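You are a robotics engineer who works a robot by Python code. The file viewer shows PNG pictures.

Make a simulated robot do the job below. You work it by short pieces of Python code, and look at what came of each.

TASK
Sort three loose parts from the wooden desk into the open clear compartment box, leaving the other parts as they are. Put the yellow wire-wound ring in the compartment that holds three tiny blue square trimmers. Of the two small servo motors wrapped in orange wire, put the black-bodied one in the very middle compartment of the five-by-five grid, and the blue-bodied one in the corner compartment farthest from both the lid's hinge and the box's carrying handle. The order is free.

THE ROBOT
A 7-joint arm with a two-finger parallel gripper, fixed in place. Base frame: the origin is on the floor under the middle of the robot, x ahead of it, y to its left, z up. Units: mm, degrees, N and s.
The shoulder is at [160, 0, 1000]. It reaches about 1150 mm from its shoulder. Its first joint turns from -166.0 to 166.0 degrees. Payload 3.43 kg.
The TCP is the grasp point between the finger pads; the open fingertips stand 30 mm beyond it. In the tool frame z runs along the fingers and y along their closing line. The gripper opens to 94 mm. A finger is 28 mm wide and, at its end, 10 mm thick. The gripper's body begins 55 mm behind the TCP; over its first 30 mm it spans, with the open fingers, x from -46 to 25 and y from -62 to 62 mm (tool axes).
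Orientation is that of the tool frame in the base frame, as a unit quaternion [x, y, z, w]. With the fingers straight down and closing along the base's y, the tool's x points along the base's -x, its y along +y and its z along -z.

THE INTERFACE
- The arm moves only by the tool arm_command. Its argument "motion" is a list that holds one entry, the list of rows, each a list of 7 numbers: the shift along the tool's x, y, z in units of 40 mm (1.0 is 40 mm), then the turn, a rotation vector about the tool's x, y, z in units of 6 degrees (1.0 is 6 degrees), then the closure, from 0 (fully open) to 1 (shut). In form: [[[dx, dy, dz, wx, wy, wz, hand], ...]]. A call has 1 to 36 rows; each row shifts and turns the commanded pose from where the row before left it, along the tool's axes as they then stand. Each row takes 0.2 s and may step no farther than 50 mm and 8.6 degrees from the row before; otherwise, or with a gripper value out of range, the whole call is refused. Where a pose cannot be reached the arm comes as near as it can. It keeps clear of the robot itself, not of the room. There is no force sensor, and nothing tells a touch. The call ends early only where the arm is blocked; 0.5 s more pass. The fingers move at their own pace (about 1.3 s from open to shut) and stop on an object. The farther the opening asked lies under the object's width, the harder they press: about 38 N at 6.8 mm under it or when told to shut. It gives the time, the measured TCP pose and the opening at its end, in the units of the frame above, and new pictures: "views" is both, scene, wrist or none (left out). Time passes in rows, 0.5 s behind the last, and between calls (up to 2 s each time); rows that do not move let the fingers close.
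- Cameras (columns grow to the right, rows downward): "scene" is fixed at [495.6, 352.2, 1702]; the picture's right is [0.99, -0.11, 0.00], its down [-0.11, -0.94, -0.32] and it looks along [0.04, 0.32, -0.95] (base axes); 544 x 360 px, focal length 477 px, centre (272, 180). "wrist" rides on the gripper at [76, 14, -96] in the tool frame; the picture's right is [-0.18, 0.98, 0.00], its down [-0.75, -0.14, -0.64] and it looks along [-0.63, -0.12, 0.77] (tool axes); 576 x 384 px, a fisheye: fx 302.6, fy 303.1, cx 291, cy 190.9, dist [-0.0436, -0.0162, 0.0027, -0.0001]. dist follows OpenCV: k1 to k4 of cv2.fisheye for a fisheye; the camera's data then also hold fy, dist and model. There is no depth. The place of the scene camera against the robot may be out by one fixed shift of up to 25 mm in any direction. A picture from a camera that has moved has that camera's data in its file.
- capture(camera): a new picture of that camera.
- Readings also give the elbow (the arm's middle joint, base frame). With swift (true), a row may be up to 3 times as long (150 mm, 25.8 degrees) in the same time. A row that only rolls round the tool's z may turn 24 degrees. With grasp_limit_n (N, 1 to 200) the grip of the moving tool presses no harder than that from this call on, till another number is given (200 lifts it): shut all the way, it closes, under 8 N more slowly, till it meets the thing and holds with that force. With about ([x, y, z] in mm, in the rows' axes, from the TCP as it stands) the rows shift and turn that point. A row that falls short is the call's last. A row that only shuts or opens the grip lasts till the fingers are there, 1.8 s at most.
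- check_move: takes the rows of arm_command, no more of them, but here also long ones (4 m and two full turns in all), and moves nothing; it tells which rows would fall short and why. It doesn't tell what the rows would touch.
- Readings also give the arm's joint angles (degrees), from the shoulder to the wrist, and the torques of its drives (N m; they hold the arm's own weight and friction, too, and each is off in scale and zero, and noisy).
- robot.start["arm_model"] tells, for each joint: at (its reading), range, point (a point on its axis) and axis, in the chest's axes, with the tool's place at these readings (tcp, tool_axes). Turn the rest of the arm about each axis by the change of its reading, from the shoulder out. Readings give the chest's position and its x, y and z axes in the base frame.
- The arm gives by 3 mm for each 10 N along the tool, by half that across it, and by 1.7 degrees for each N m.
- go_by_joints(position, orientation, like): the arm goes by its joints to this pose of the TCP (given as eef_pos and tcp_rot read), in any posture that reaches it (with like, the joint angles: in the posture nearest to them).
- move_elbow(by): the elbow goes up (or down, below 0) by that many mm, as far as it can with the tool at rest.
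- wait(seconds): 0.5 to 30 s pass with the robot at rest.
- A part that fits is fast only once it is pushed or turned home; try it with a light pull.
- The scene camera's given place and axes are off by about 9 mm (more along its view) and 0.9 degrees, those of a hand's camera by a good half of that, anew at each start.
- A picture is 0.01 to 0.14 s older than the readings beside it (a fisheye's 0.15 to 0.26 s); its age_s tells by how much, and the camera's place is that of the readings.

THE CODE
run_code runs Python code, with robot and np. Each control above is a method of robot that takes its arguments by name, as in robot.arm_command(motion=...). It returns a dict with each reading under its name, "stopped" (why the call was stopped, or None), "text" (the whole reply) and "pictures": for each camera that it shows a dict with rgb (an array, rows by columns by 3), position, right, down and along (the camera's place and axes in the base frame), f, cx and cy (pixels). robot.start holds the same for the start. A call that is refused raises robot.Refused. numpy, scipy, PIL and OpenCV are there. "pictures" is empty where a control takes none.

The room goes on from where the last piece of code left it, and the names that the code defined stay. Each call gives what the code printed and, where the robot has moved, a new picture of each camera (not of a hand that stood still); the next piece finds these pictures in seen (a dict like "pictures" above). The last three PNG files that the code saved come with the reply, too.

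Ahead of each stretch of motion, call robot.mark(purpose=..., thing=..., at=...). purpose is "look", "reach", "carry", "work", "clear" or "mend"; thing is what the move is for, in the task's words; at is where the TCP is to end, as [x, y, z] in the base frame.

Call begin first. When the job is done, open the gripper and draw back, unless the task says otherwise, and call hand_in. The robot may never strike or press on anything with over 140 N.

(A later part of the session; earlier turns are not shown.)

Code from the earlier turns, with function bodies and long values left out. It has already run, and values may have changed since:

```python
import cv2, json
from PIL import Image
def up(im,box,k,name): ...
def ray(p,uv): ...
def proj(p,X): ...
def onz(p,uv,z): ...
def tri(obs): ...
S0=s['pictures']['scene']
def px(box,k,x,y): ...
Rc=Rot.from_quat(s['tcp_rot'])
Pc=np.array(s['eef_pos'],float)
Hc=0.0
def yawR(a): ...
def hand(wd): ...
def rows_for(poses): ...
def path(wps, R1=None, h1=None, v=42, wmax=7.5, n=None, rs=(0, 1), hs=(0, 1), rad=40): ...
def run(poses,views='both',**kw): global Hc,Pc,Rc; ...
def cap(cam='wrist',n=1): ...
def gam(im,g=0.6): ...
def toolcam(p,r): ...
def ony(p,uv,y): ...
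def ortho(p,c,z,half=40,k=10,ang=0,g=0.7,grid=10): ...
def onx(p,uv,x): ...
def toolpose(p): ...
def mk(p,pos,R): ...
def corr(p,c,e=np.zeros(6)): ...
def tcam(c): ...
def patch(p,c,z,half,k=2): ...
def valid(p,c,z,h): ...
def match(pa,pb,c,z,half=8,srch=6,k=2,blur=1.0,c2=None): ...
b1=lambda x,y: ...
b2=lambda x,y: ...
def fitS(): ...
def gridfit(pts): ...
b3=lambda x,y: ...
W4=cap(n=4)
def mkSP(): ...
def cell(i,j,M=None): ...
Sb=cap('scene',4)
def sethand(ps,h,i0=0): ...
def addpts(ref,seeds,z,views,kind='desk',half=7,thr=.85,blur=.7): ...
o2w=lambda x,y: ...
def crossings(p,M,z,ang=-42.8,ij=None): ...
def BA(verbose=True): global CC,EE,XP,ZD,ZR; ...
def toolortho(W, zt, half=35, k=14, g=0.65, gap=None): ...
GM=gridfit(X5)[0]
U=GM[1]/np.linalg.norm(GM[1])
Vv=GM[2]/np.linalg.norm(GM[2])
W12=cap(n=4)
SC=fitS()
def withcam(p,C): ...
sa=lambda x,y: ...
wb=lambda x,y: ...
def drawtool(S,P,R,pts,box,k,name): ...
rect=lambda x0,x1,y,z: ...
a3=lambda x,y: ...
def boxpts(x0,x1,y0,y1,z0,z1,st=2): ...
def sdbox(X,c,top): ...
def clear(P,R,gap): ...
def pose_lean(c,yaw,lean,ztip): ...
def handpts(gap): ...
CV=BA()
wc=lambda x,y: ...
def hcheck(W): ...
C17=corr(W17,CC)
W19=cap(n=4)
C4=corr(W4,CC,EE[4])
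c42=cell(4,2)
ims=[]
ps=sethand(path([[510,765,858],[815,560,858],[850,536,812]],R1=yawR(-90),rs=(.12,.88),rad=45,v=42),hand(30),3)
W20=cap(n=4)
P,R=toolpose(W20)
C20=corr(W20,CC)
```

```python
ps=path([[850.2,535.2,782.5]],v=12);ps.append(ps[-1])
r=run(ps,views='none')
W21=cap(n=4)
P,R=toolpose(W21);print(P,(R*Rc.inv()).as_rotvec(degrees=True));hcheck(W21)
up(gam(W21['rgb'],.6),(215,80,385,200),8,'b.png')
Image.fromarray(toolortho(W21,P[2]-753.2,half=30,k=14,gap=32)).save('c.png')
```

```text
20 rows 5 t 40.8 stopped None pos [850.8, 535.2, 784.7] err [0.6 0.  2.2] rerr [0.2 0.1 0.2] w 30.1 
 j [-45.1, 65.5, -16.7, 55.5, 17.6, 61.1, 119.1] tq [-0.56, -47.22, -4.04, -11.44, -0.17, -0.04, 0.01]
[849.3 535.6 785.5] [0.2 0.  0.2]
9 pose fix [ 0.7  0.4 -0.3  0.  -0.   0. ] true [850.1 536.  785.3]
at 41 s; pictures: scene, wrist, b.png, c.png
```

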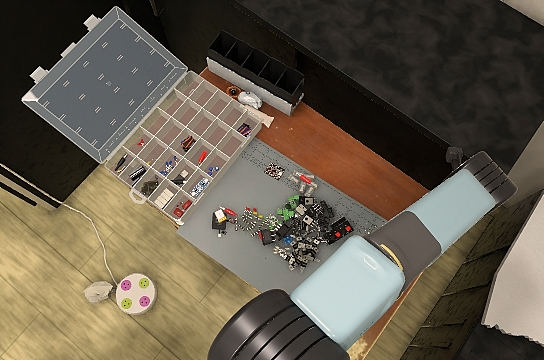

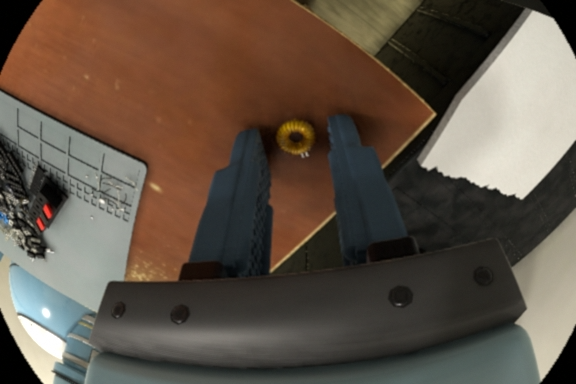

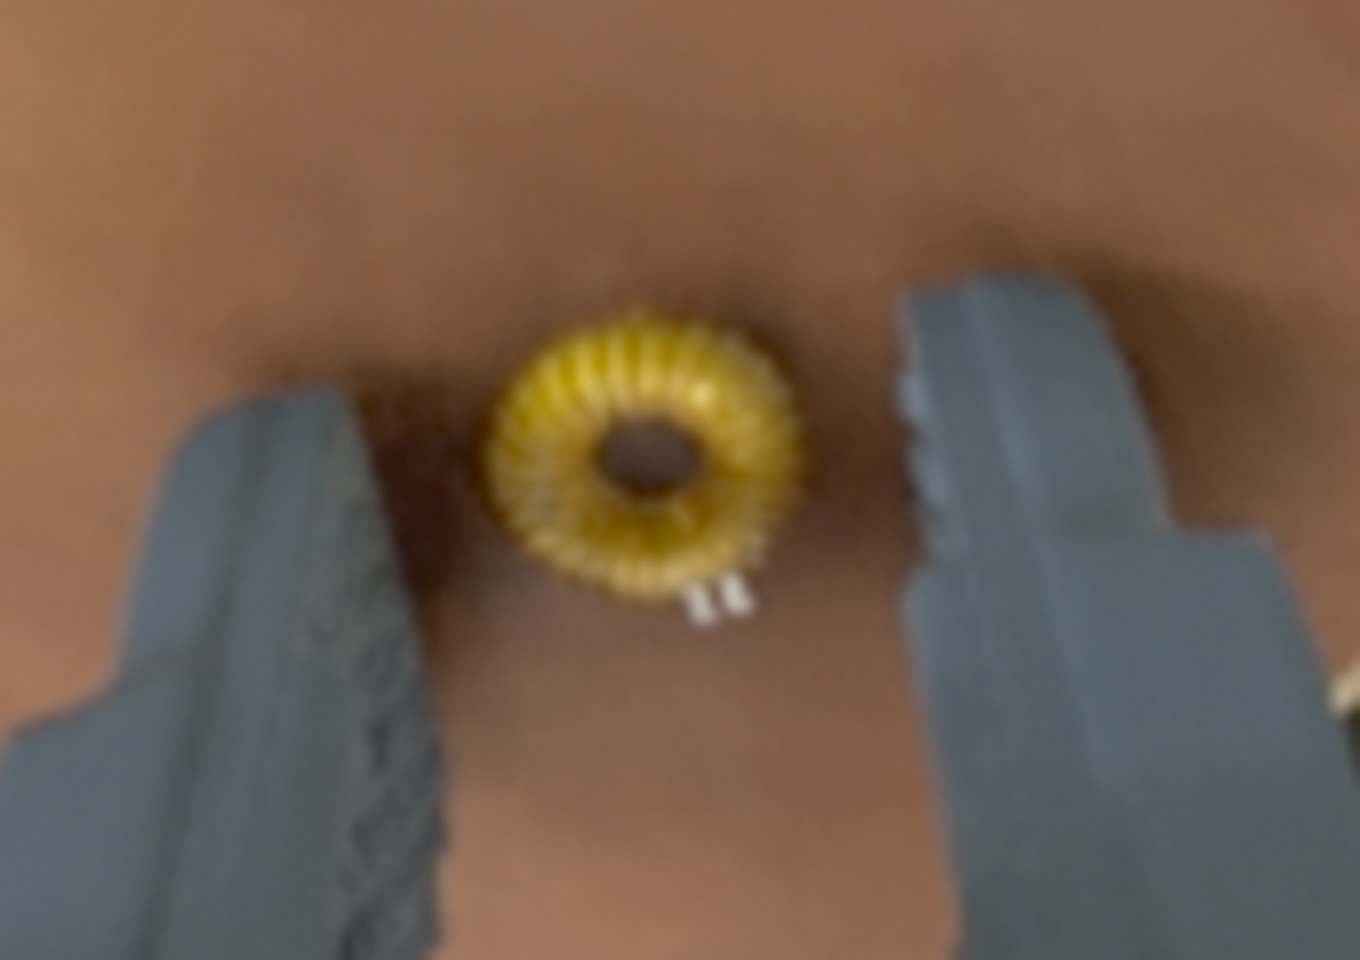

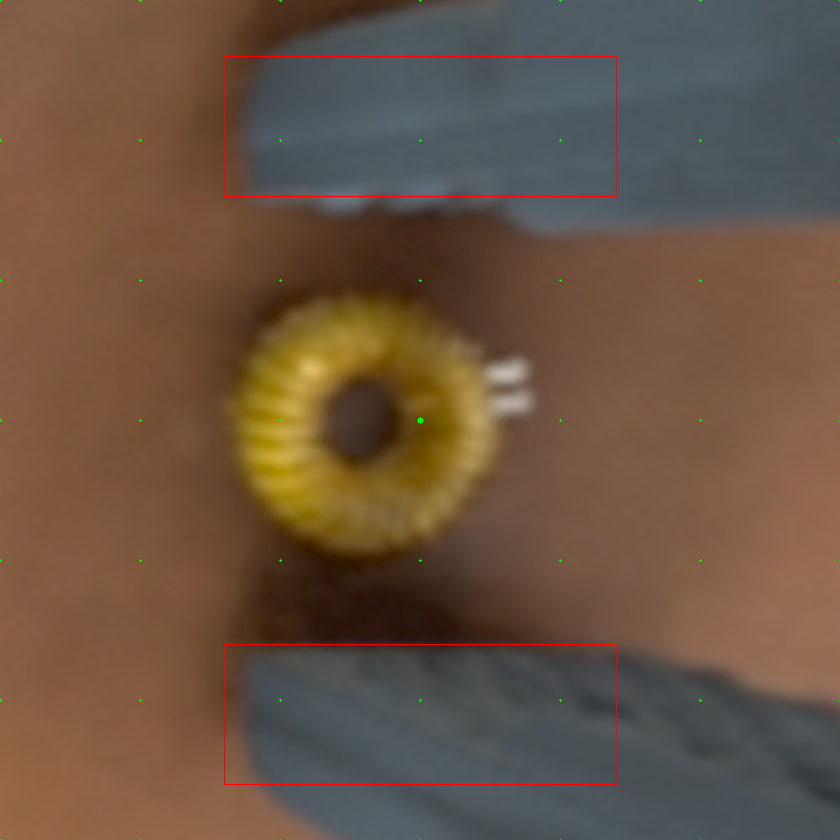

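```python
ps=path([[850.0,535.2,777.2]],v=3);ps.append(ps[-1])
r=run(ps,views='none')
W22=cap(n=4)
P,R=toolpose(W22);print(P,(R*Rc.inv()).as_rotvec(degrees=True));hcheck(W22)
up(gam(W22['rgb'],.6),(215,80,385,200),8,'b.png')
```

```text
21 rows 3 t 41.5 stopped None pos [850.1, 535.5, 779.6] err [0.1 0.3 2.4] rerr [0.2 0.1 0.2] w 30.0 
 j [-45.0, 65.8, -16.7, 55.4, 17.7, 60.8, 119.1] tq [-0.73, -46.28, -4.45, -11.9, -0.16, -0.23, 0.0]
[849.6 534.6 779.5] [0.3 0.1 0.3]
6 pose fix [ 0.5  1.5  1.6 -0.   0.  -0. ] true [850.1 536.1 781.1]
at 41 s; pictures: scene, wrist, b.png
```

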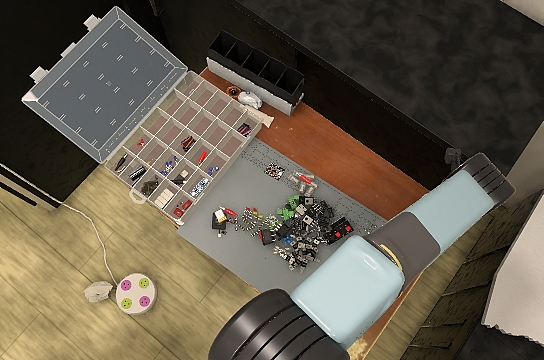

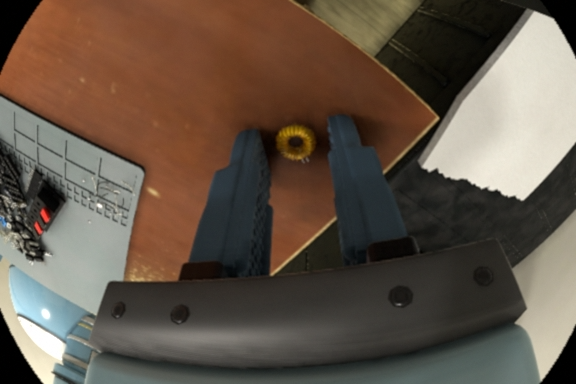

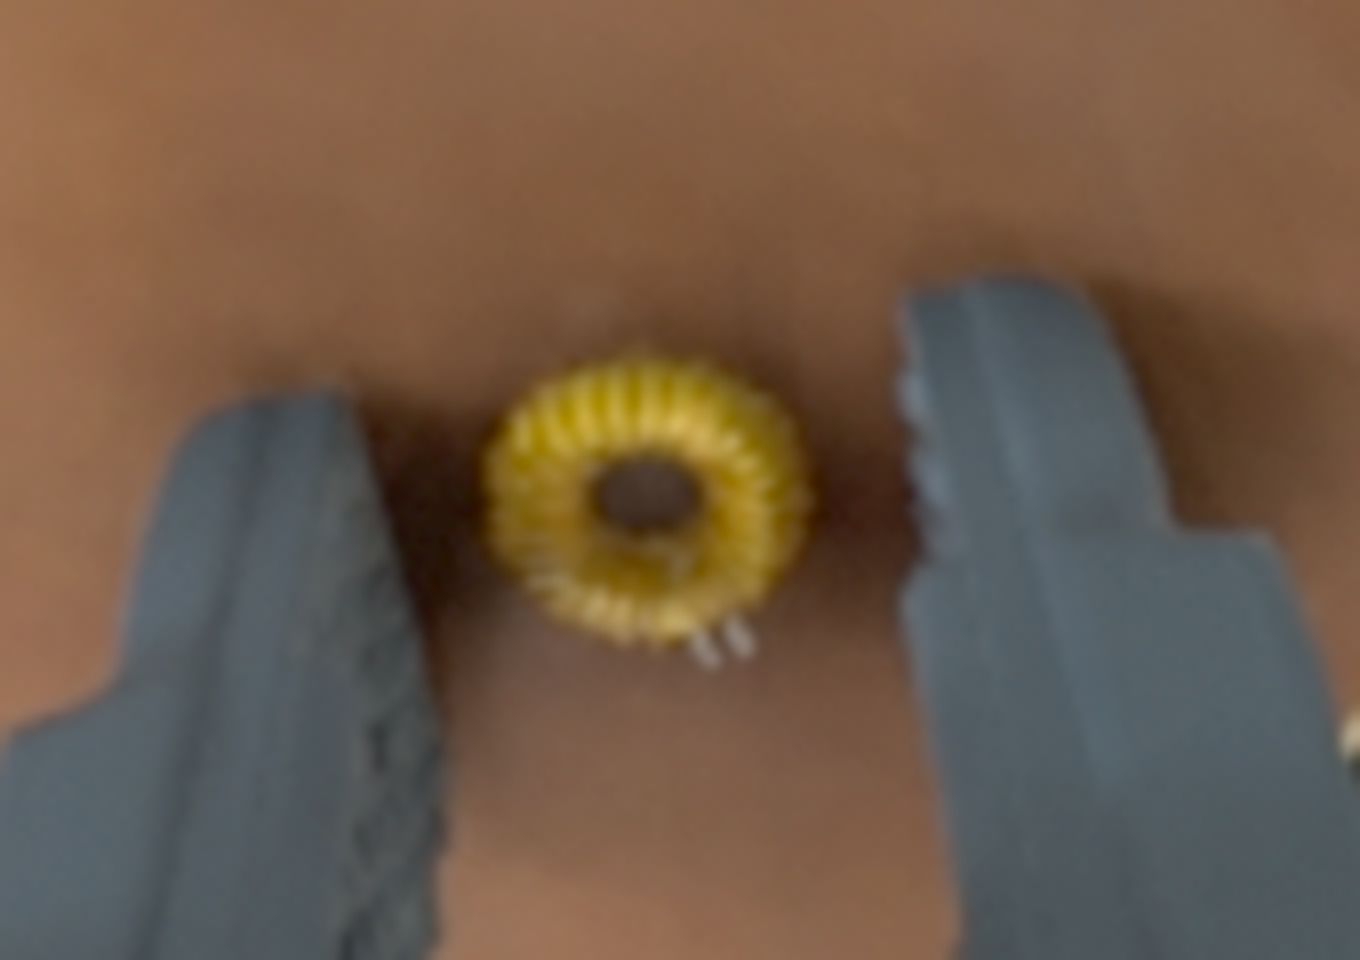

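```python
p=Pc+[0,0,-1.2]
r=run([(p,Rc,Hc),(p,Rc,1.0)],views='none',grasp_limit_n=18)
W23=cap(n=2);hcheck(W23)
if 14<r['width']<22:
    robot.mark(purpose='carry',thing='yellow wire-wound ring',at=[428,698,794])
    ps=path([Pc+[-3,1,26]],v=10);ps.append(ps[-1])
    r=run(ps,views='none')
    W24=cap(n=4)
    A=gam(W23['rgb'],.55)[95:185,245:345];B=gam(W24['rgb'],.55)[95:185,245:345]
    Image.fromarray(np.hstack([A,B])).resize((1600,720),Image.LANCZOS).save('b.png')
```

```text
22 rows 2 t 42.8 stopped None pos [849.9, 535.5, 779.5] err [-0.1  0.3  3.5] rerr [0.1 0.1 0.2] w 16.6 
 j [-45.2, 65.9, -16.8, 55.3, 17.6, 60.9, 119.2] tq [-1.05, -43.39, -3.67, -9.68, -0.12, 0.05, -0.05]
8 pose fix [ 1.3  0.3 -0.7  0.  -0.   0. ] true [849.7 536.2 779.9]
23 rows 5 t 44.0 stopped None pos [846.5, 537.0, 804.3] err [-0.5  0.8  2.3] rerr [0.  0.  0.2] w 16.5 
 j [-45.5, 64.0, -17.0, 56.0, 17.3, 62.1, 119.4] tq [-0.48, -46.46, -4.47, -11.41, -0.29, 0.1, 0.03]
at 44 s; pictures: scene, wrist, b.png
```

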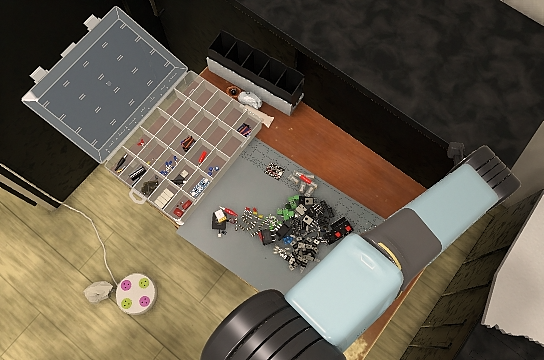

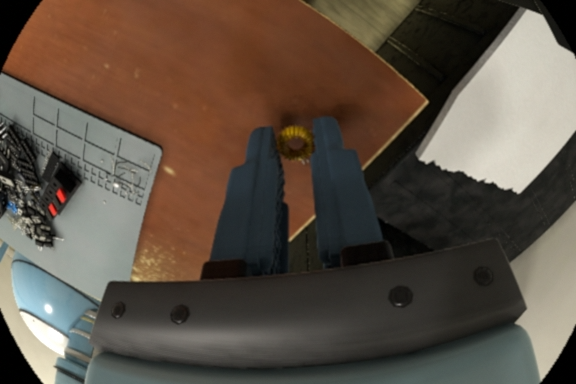

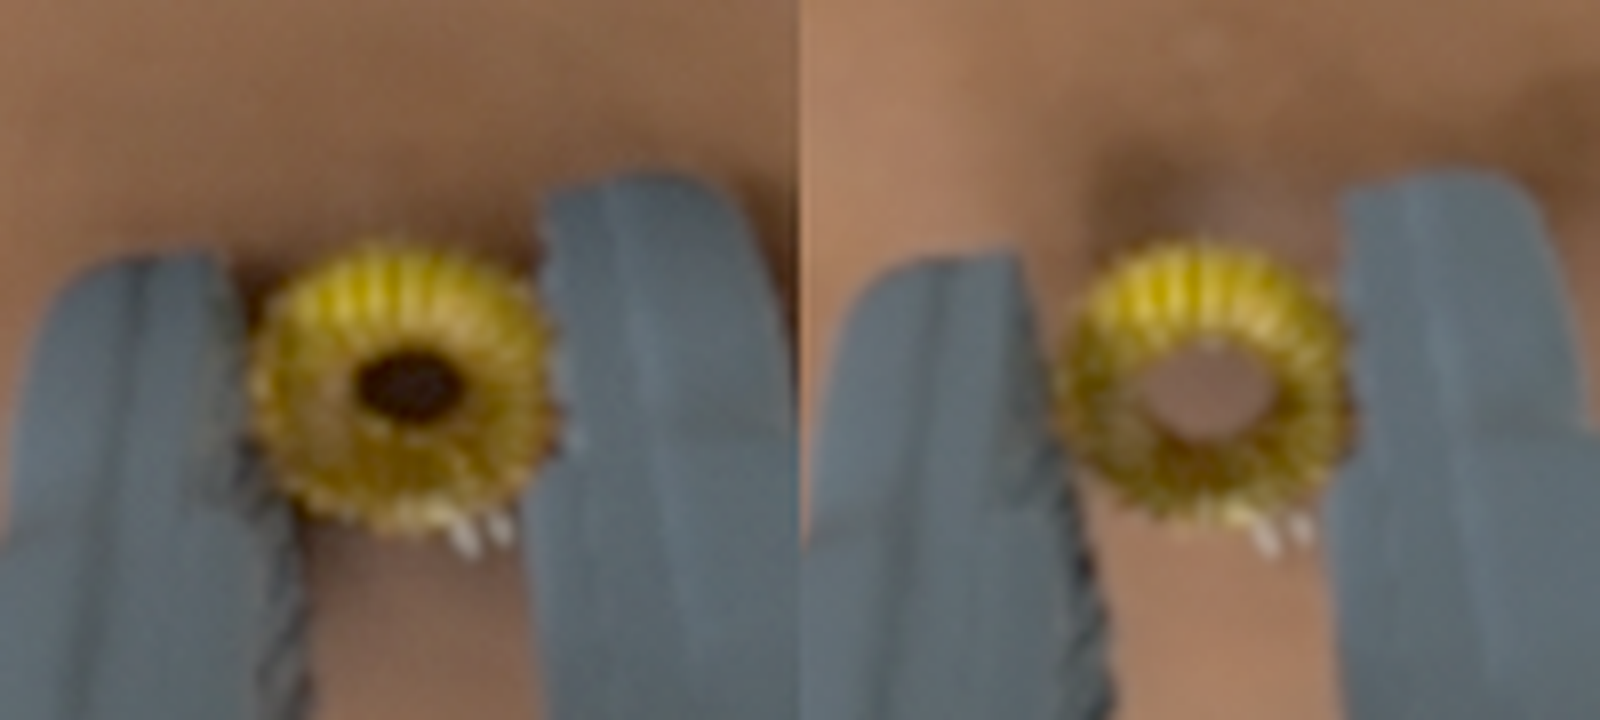

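```python
t=cell(4,2)-2.5*U+3.5*Vv;print(t)
ps=path([[832,550,846],[660,668,848],[t[0]+25,t[1],848],[t[0],t[1],832]],R1=yawR(-43),rs=(.08,.88),rad=60,v=34);ps.append(ps[-1])
print([min(clear(p,r_,19).values()) for p,r_,h in ps],[round(p[2]) for p,r_,h in ps])
r=run(ps,views='none')
W25=cap(n=4)
P,R=toolpose(W25);print(P,(R*Rc.inv()).as_rotvec(degrees=True))
X25=crossings(corr(W25,CC),GM,791,ang=-43);g=gridfit(X25);print(g)
zr=(P[2]+96-CC[2]-791)*55.6/g[2]-96+CC[2];print('rim below TCP',zr)
Image.fromarray(toolortho(W25,zr,half=50,k=12,gap=18.4,g=.9)).save('c.png')
up(gam(W25['rgb'],.8),(215,60,385,200),7,'b.png')
```

```text
[427.8 697.3]
[314.5, 304.3, 281.7, 256.0, 230.7, 207.1, 185.7, 156.5, 131.0, 110.6, 101.3, 103.4, 112.0, 125.8, 138.6, 146.2, 149.3, 149.3] [812, 829, 843, 847, 847, 847, 847, 848, 848, 848, 848, 848, 848, 847, 844, 837, 832, 832]
24 rows 18 t 48.0 stopped None pos [426.9, 698.3, 835.5] err [-0.9  1.   3.5] rerr [-0.1  0.  -0.1] w 16.5 
 j [-74.2, 47.2, -7.8, 85.6, 7.7, 47.9, 106.8] tq [-0.13, -39.83, -2.17, -10.99, -0.23, 0.06, -0.01]
[426.2 698.1 834.6] [-0.2  0.2 -0.1]
(array([[368.2, 748. ],
       [ 28.6, -26.8],
       [ 37.8,  40.5]]), np.float64(39.16788694366941), np.float64(55.412195173694904), np.float64(-43.19328445531401), np.float64(46.9681718065057), np.float64(0.16731447103813935))
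rim below TCP 44.092873381936826
at 48 s; pictures: scene, wrist, c.png, b.png
```

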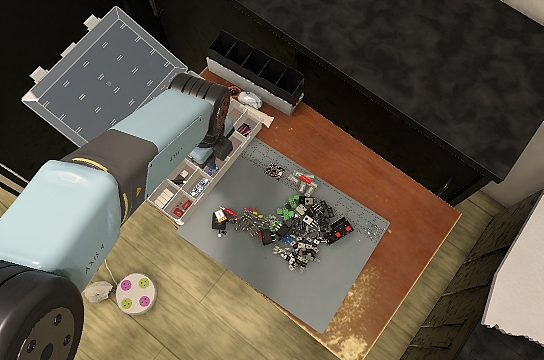

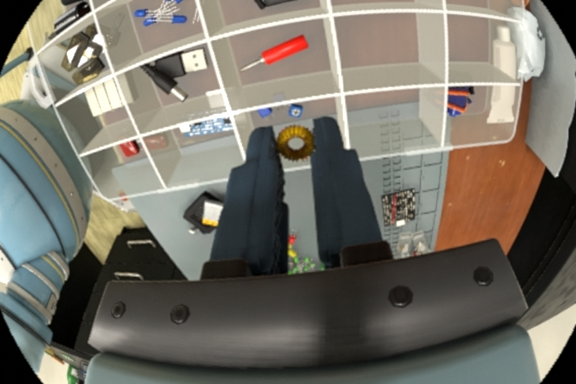

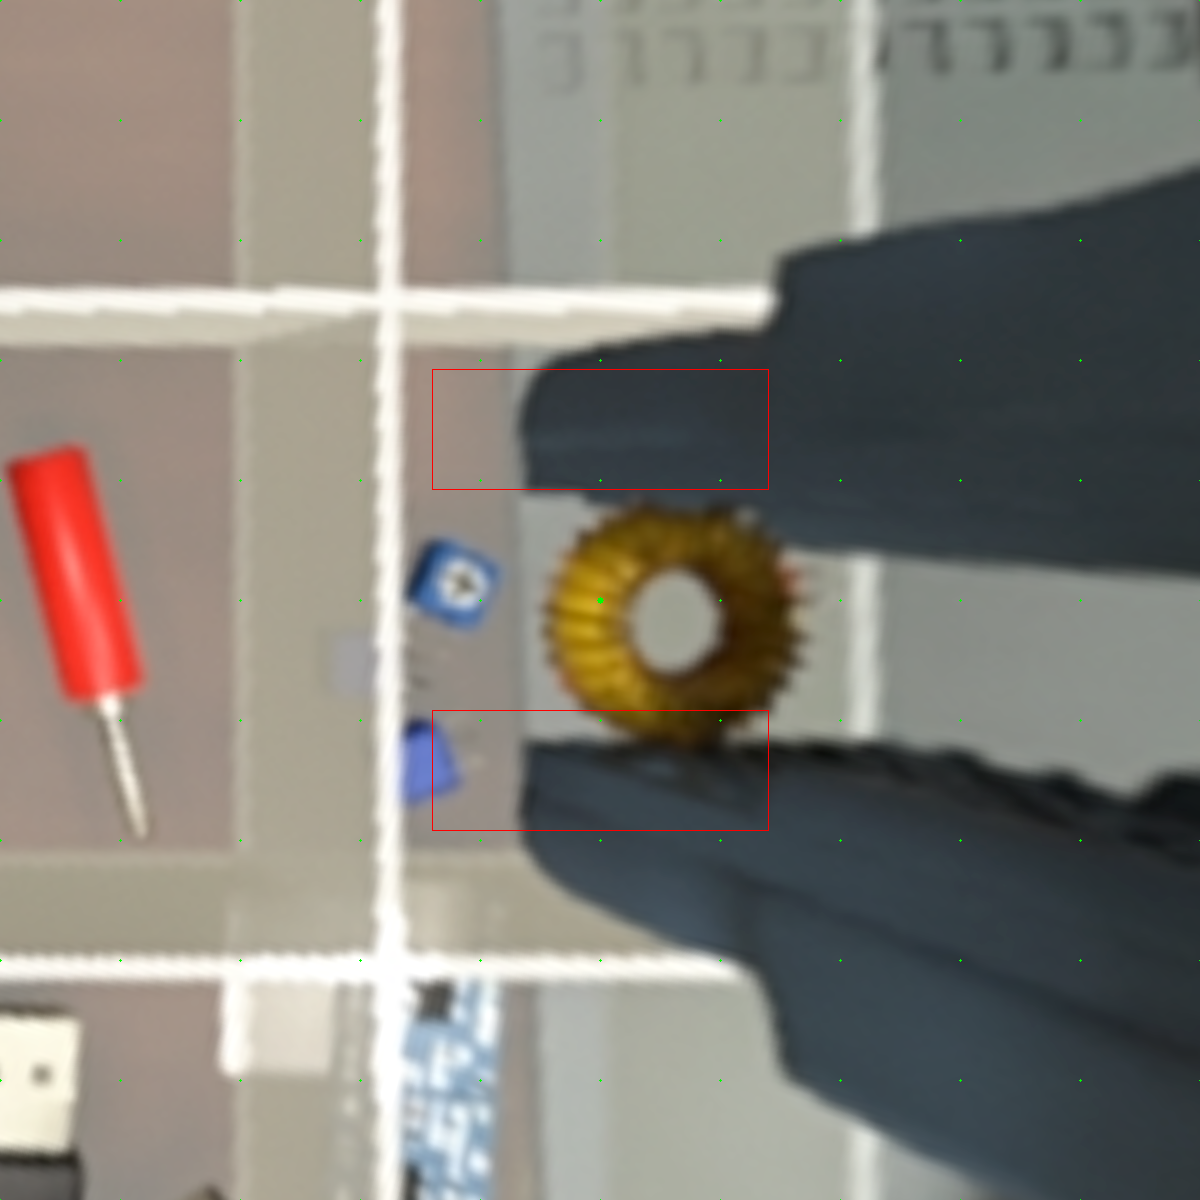

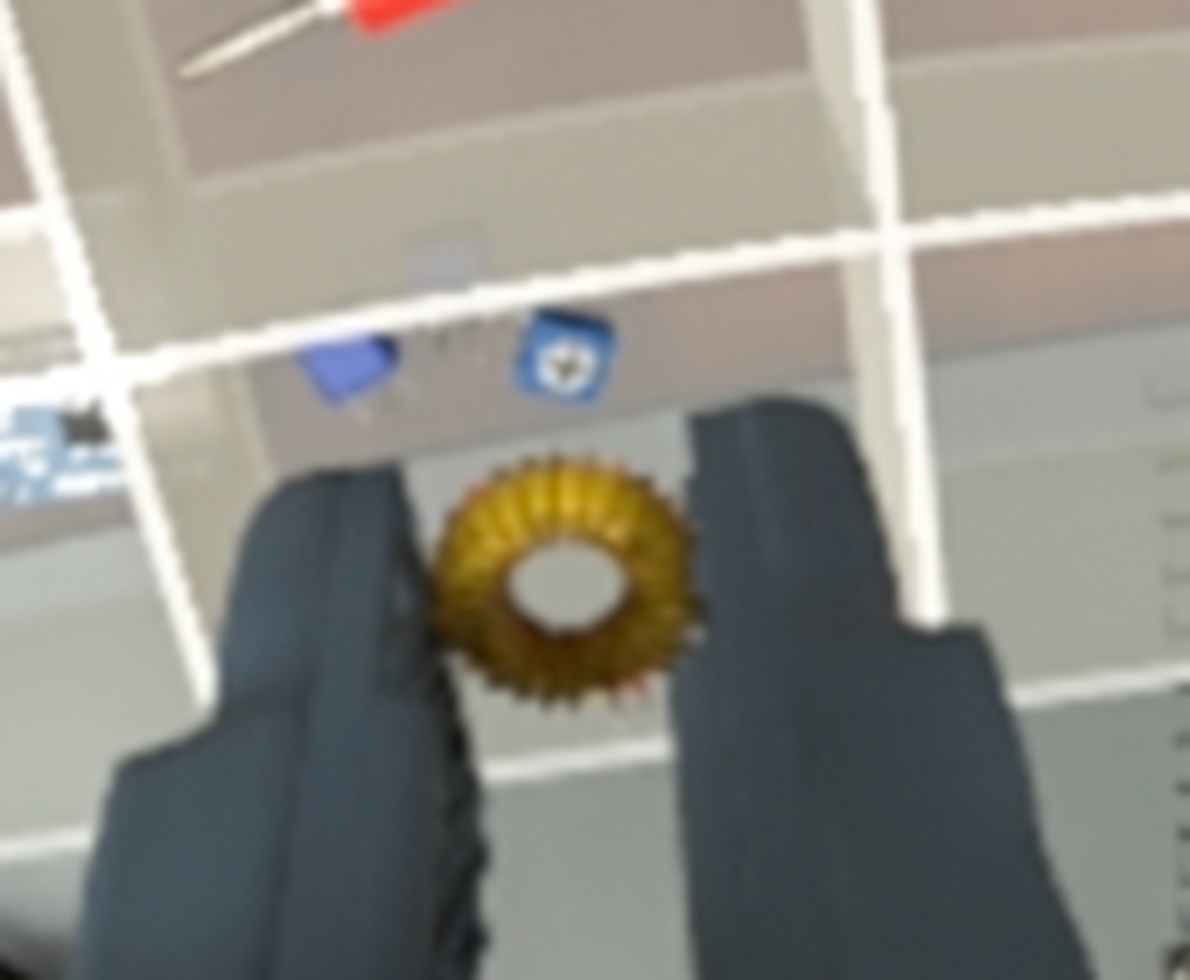

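```python
ps=path([Pc+[0,0,-38]],v=11);ps.append(ps[-1])
r=run(ps,views='none')
W26=cap(n=4)
P,R=toolpose(W26);print(P,(R*Rc.inv()).as_rotvec(degrees=True))
X26=crossings(corr(W26,CC),GM,791,ang=-43);g=gridfit(X26);print(g)
zr=(P[2]+96-CC[2]-791)*55.6/g[2]-96+CC[2];print('rim below TCP',zr)
Image.fromarray(toolortho(W26,zr,half=50,k=12,gap=18.4,g=.9)).save('c.png')
```

```text
25 rows 7 t 49.5 stopped None pos [427.0, 697.6, 794.9] err [-0.8  0.3  0.9] rerr [-0.1  0.  -0.2] w 16.5 
 j [-74.0, 50.0, -7.5, 85.9, 8.1, 44.8, 106.5] tq [-0.06, -41.78, -2.21, -10.17, -0.2, -0.04, 0.02]
[426.8 697.9 795.4] [-0.2  0.  -0.1]
(array([[368.6, 748. ],
       [ 28.1, -26.3],
       [ 37.2,  40. ]]), np.float64(38.52600077348276), np.float64(54.605770388682565), np.float64(-43.091119431764135), np.float64(47.021391199251276), np.float64(0.12969464465993497))
rim below TCP 6.086028435874766
at 50 s; pictures: scene, wrist, c.png
```

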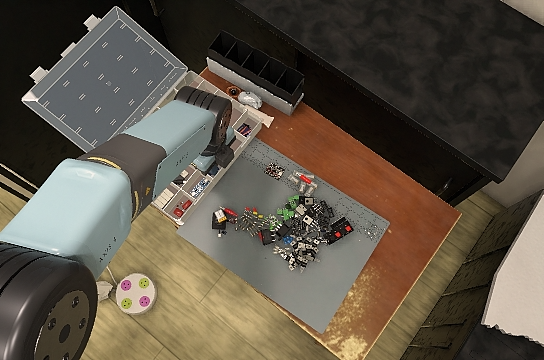

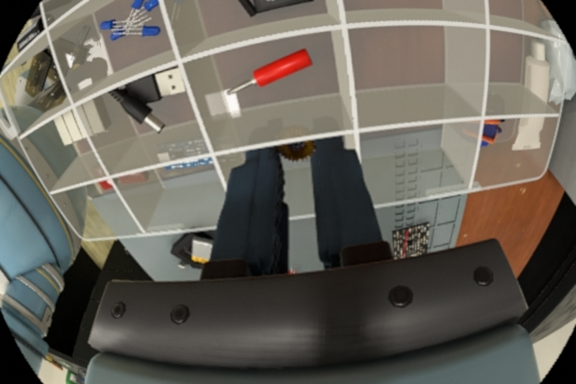

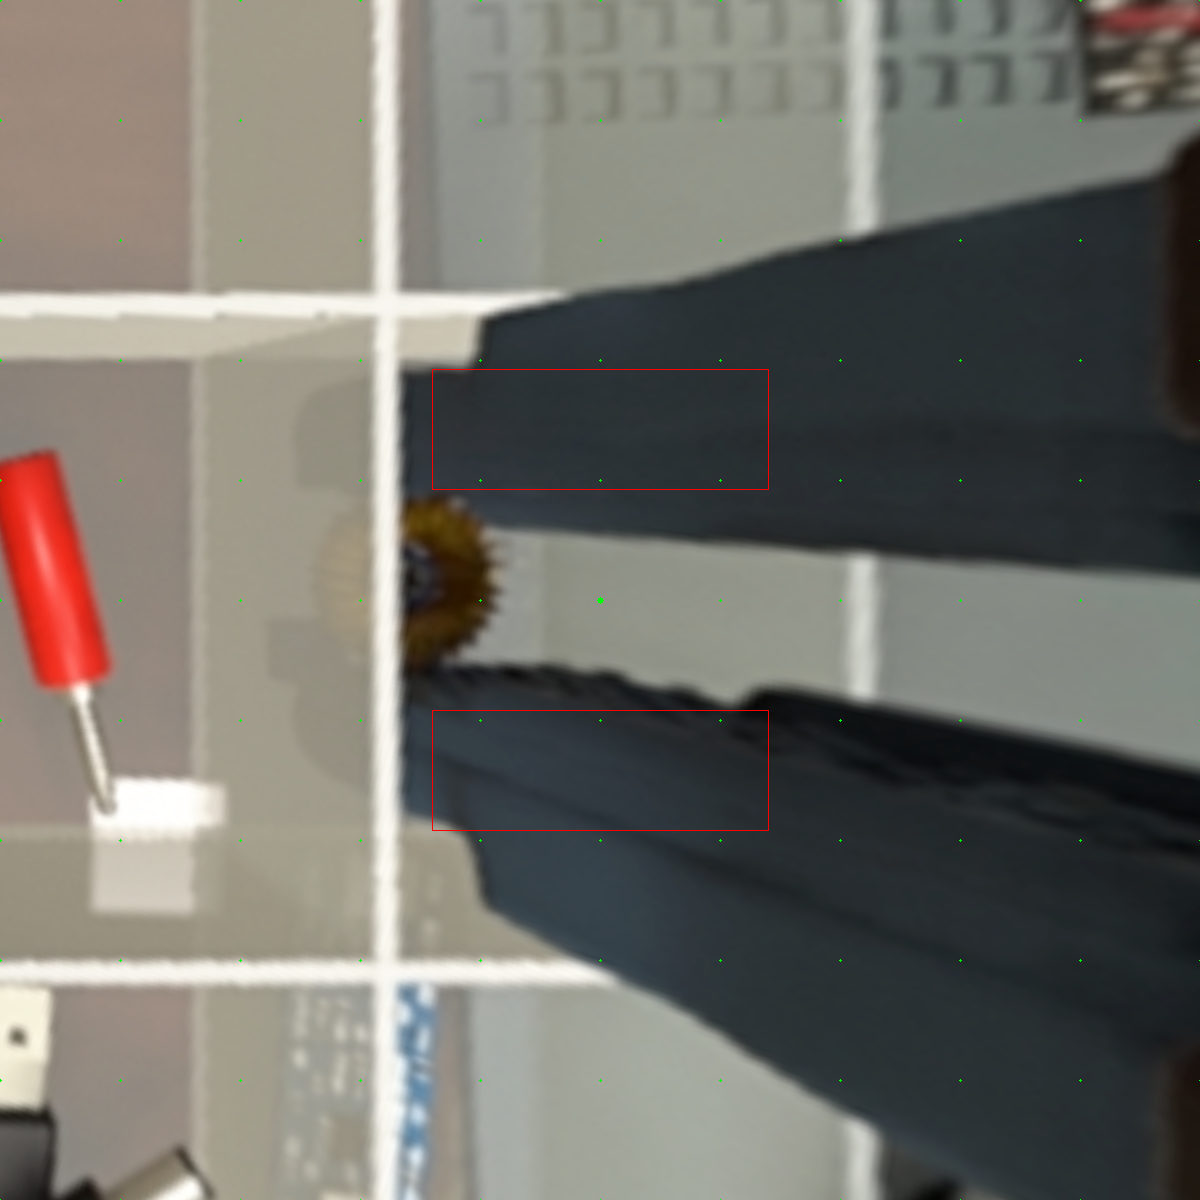

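```python
robot.mark(purpose='clear',thing='yellow wire-wound ring',at=[float(Pc[0]),float(Pc[1]),845])
r=run([(Pc,Rc,hand(20.7)),(Pc,Rc,hand(20.7))],views='none')
if r['width']>19:
    ps=path([Pc+[0,0,52]],v=15)
    r=run(ps,views='none')
W27=cap(n=4)
up(gam(W27['rgb'],.8),(205,40,385,190),7,'b.png')
```

```text
26 rows 2 t 50.3 stopped None pos [427.4, 697.7, 795.4] err [-0.4  0.4  1.4] rerr [-0.1  0.  -0.2] w 20.8 
 j [-73.9, 50.0, -7.5, 85.8, 8.1, 44.8, 106.5] tq [-0.1, -41.32, -2.0, -10.7, -0.28, -0.01, 0.0]
27 rows 6 t 52.2 stopped None pos [426.5, 696.8, 848.8] err [-1.3 -0.5  2.8] rerr [-0.1 -0.1 -0.1] w 20.8 
 j [-74.3, 46.2, -8.1, 85.5, 7.7, 49.0, 106.8] tq [-0.64, -39.83, -2.57, -11.09, -0.2, -0.03, 0.03]
at 52 s; pictures: scene, wrist, b.png
```

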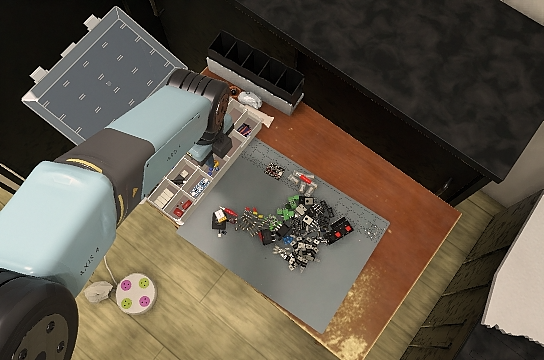

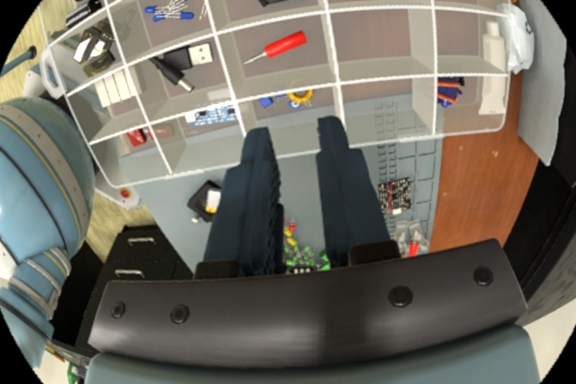

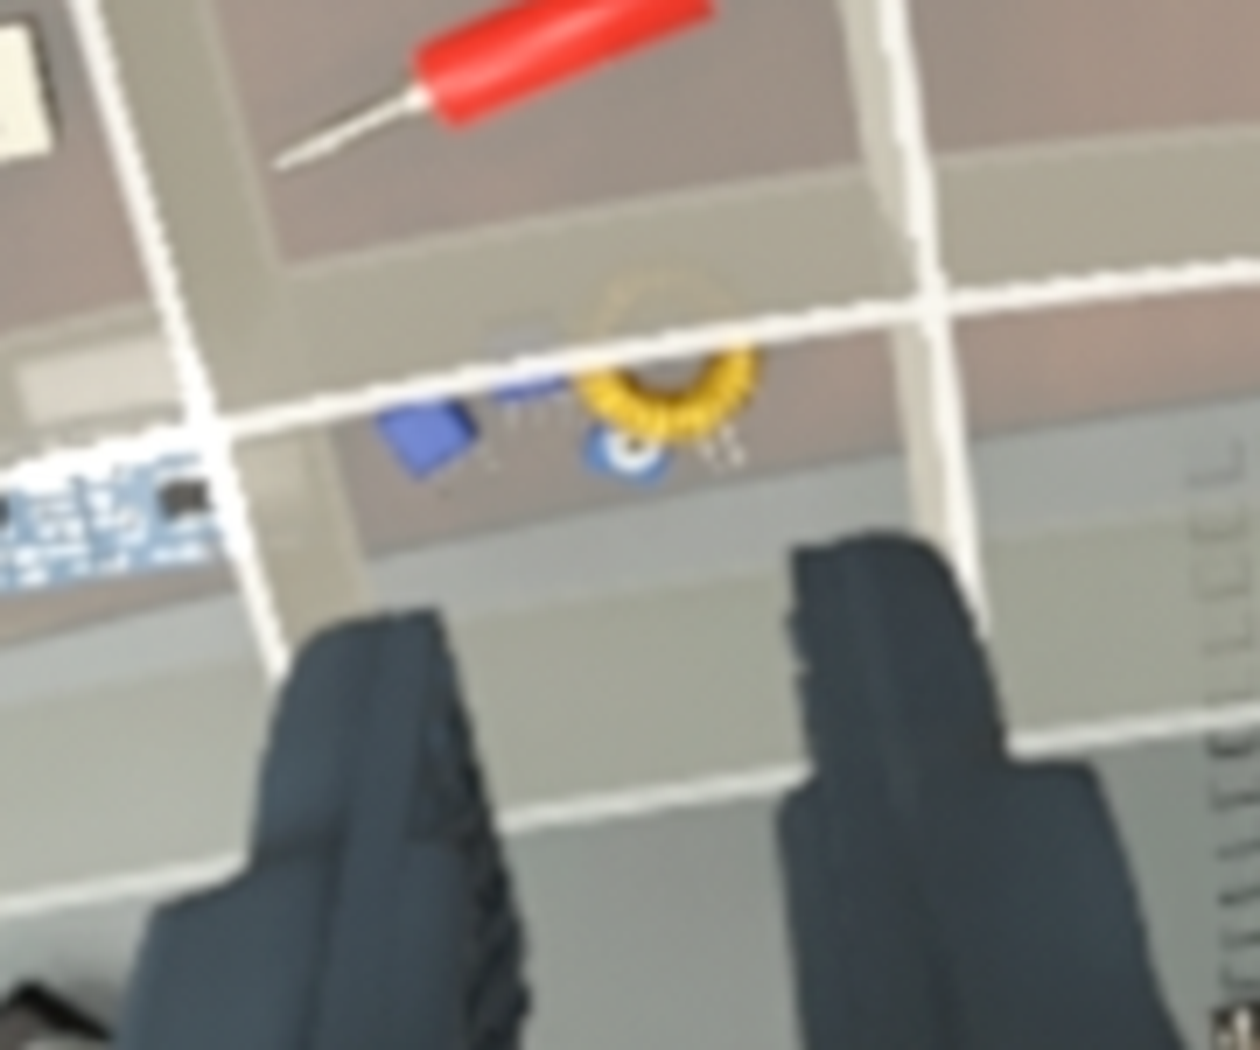

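```python
robot.mark(purpose='clear',thing='compartment box',at=[540,450,980])
r=run(sethand(path([[435,680,910],[540,450,980]],v=42,rad=50),0.0),views='none')
Sf=cap('scene',4)
box=(95,55,315,235)
A=Image.fromarray(S0['rgb']).crop(box).resize((880,720),Image.LANCZOS);B=Image.fromarray(Sf['rgb']).crop(box).resize((880,720),Image.LANCZOS)
Image.fromarray(np.hstack([np.array(A),np.array(B)])).save('a.png')
Image.fromarray(ortho(withcam(Sf,SC),cell(2,2),790,half=165,k=4,ang=-43,grid=0,g=1)).save('b.png')
d=np.abs(Sf['rgb'].astype(float)-S0['rgb']).max(-1)
Image.fromarray(np.clip(d*3,0,255).astype(np.uint8)).resize((1088,720)).save('c.png')
```

```text
28 rows 10 t 54.7 stopped None pos [539.1, 451.3, 983.3] err [-0.9  1.3  3.3] rerr [ 0.2 -0.1 -0.1] w 94.0 
 j [-59.1, 22.3, -11.3, 108.8, 5.7, 49.3, 88.0] tq [-0.77, -27.29, -2.16, -11.21, -0.3, 0.09, 0.01]
at 55 s; pictures: scene, wrist, a.png, b.png, c.png
```

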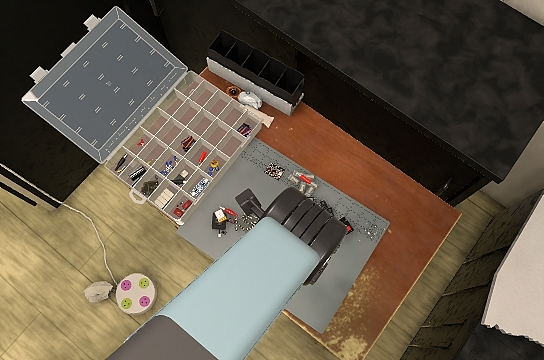

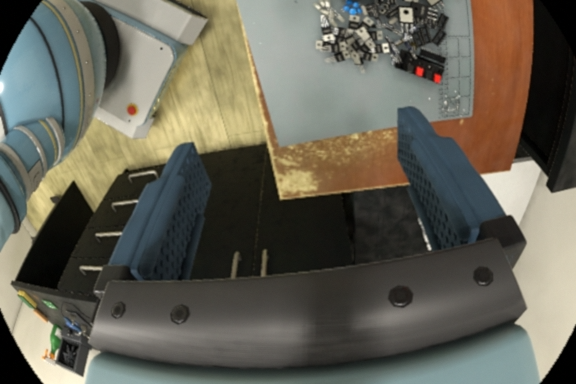

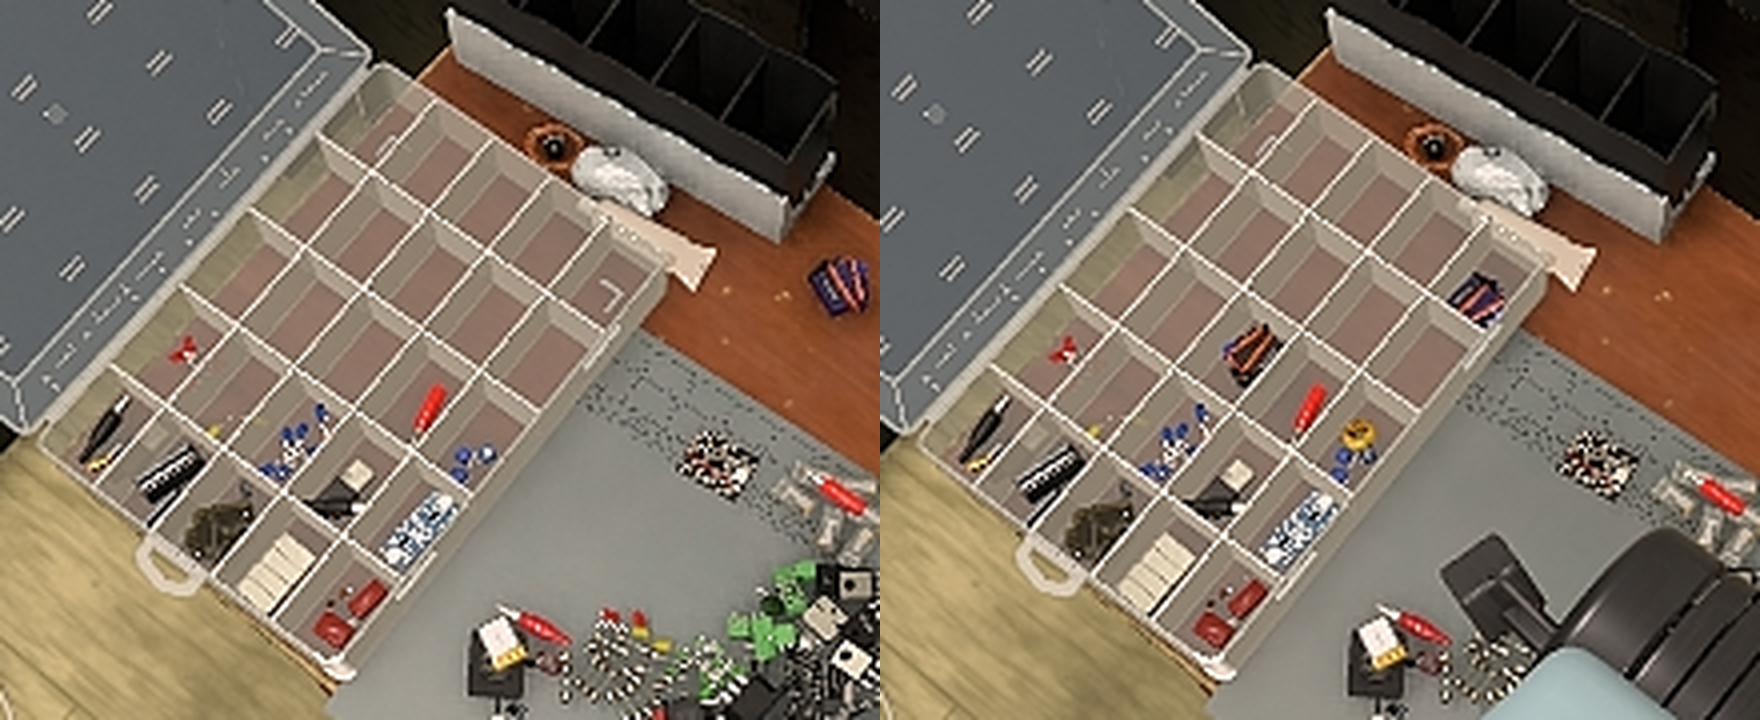

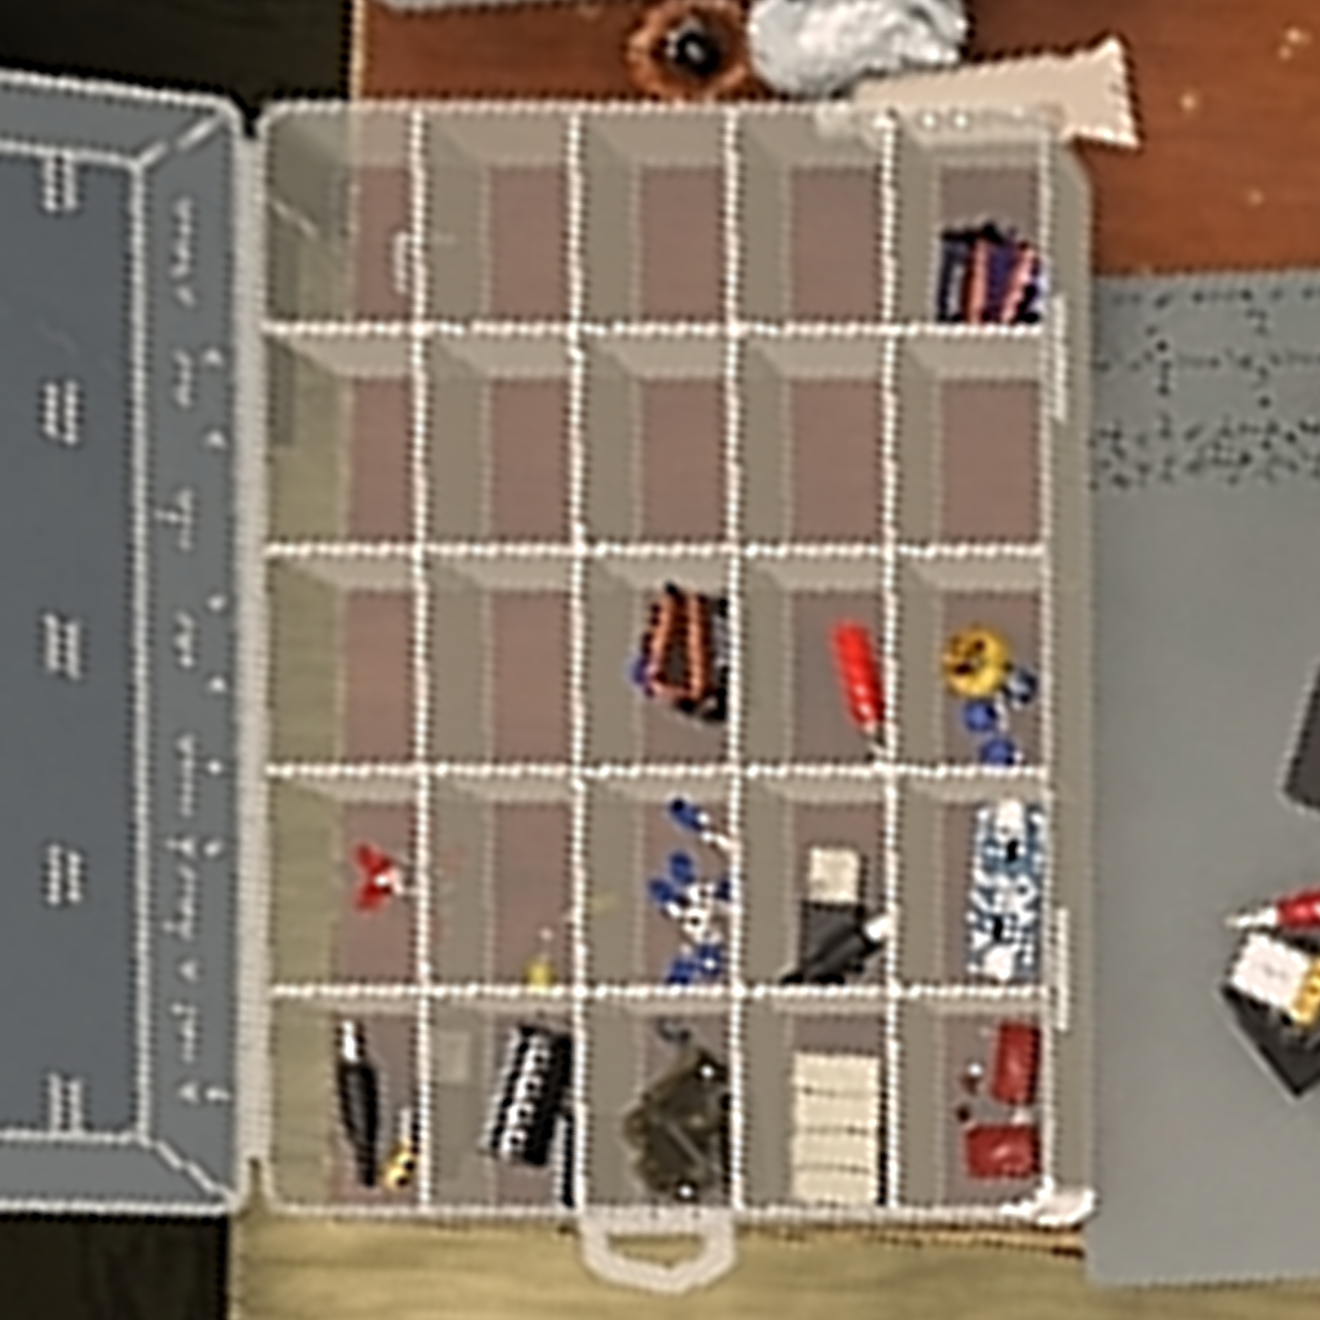

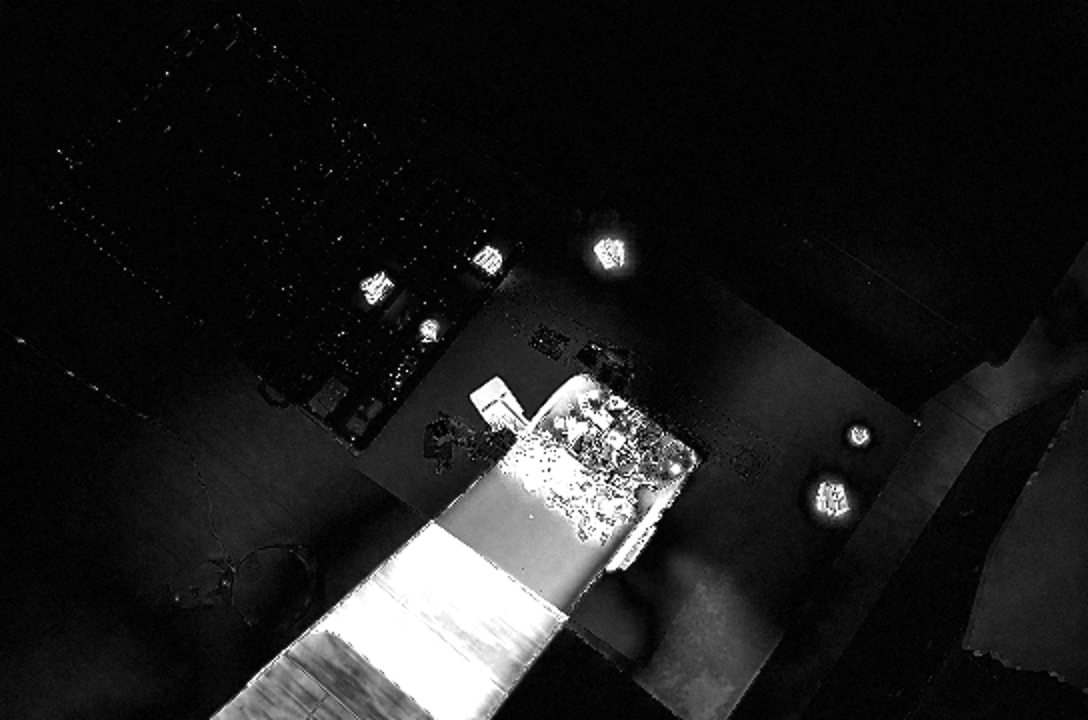

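Request:
hand_in()

```text
Handed in.
```

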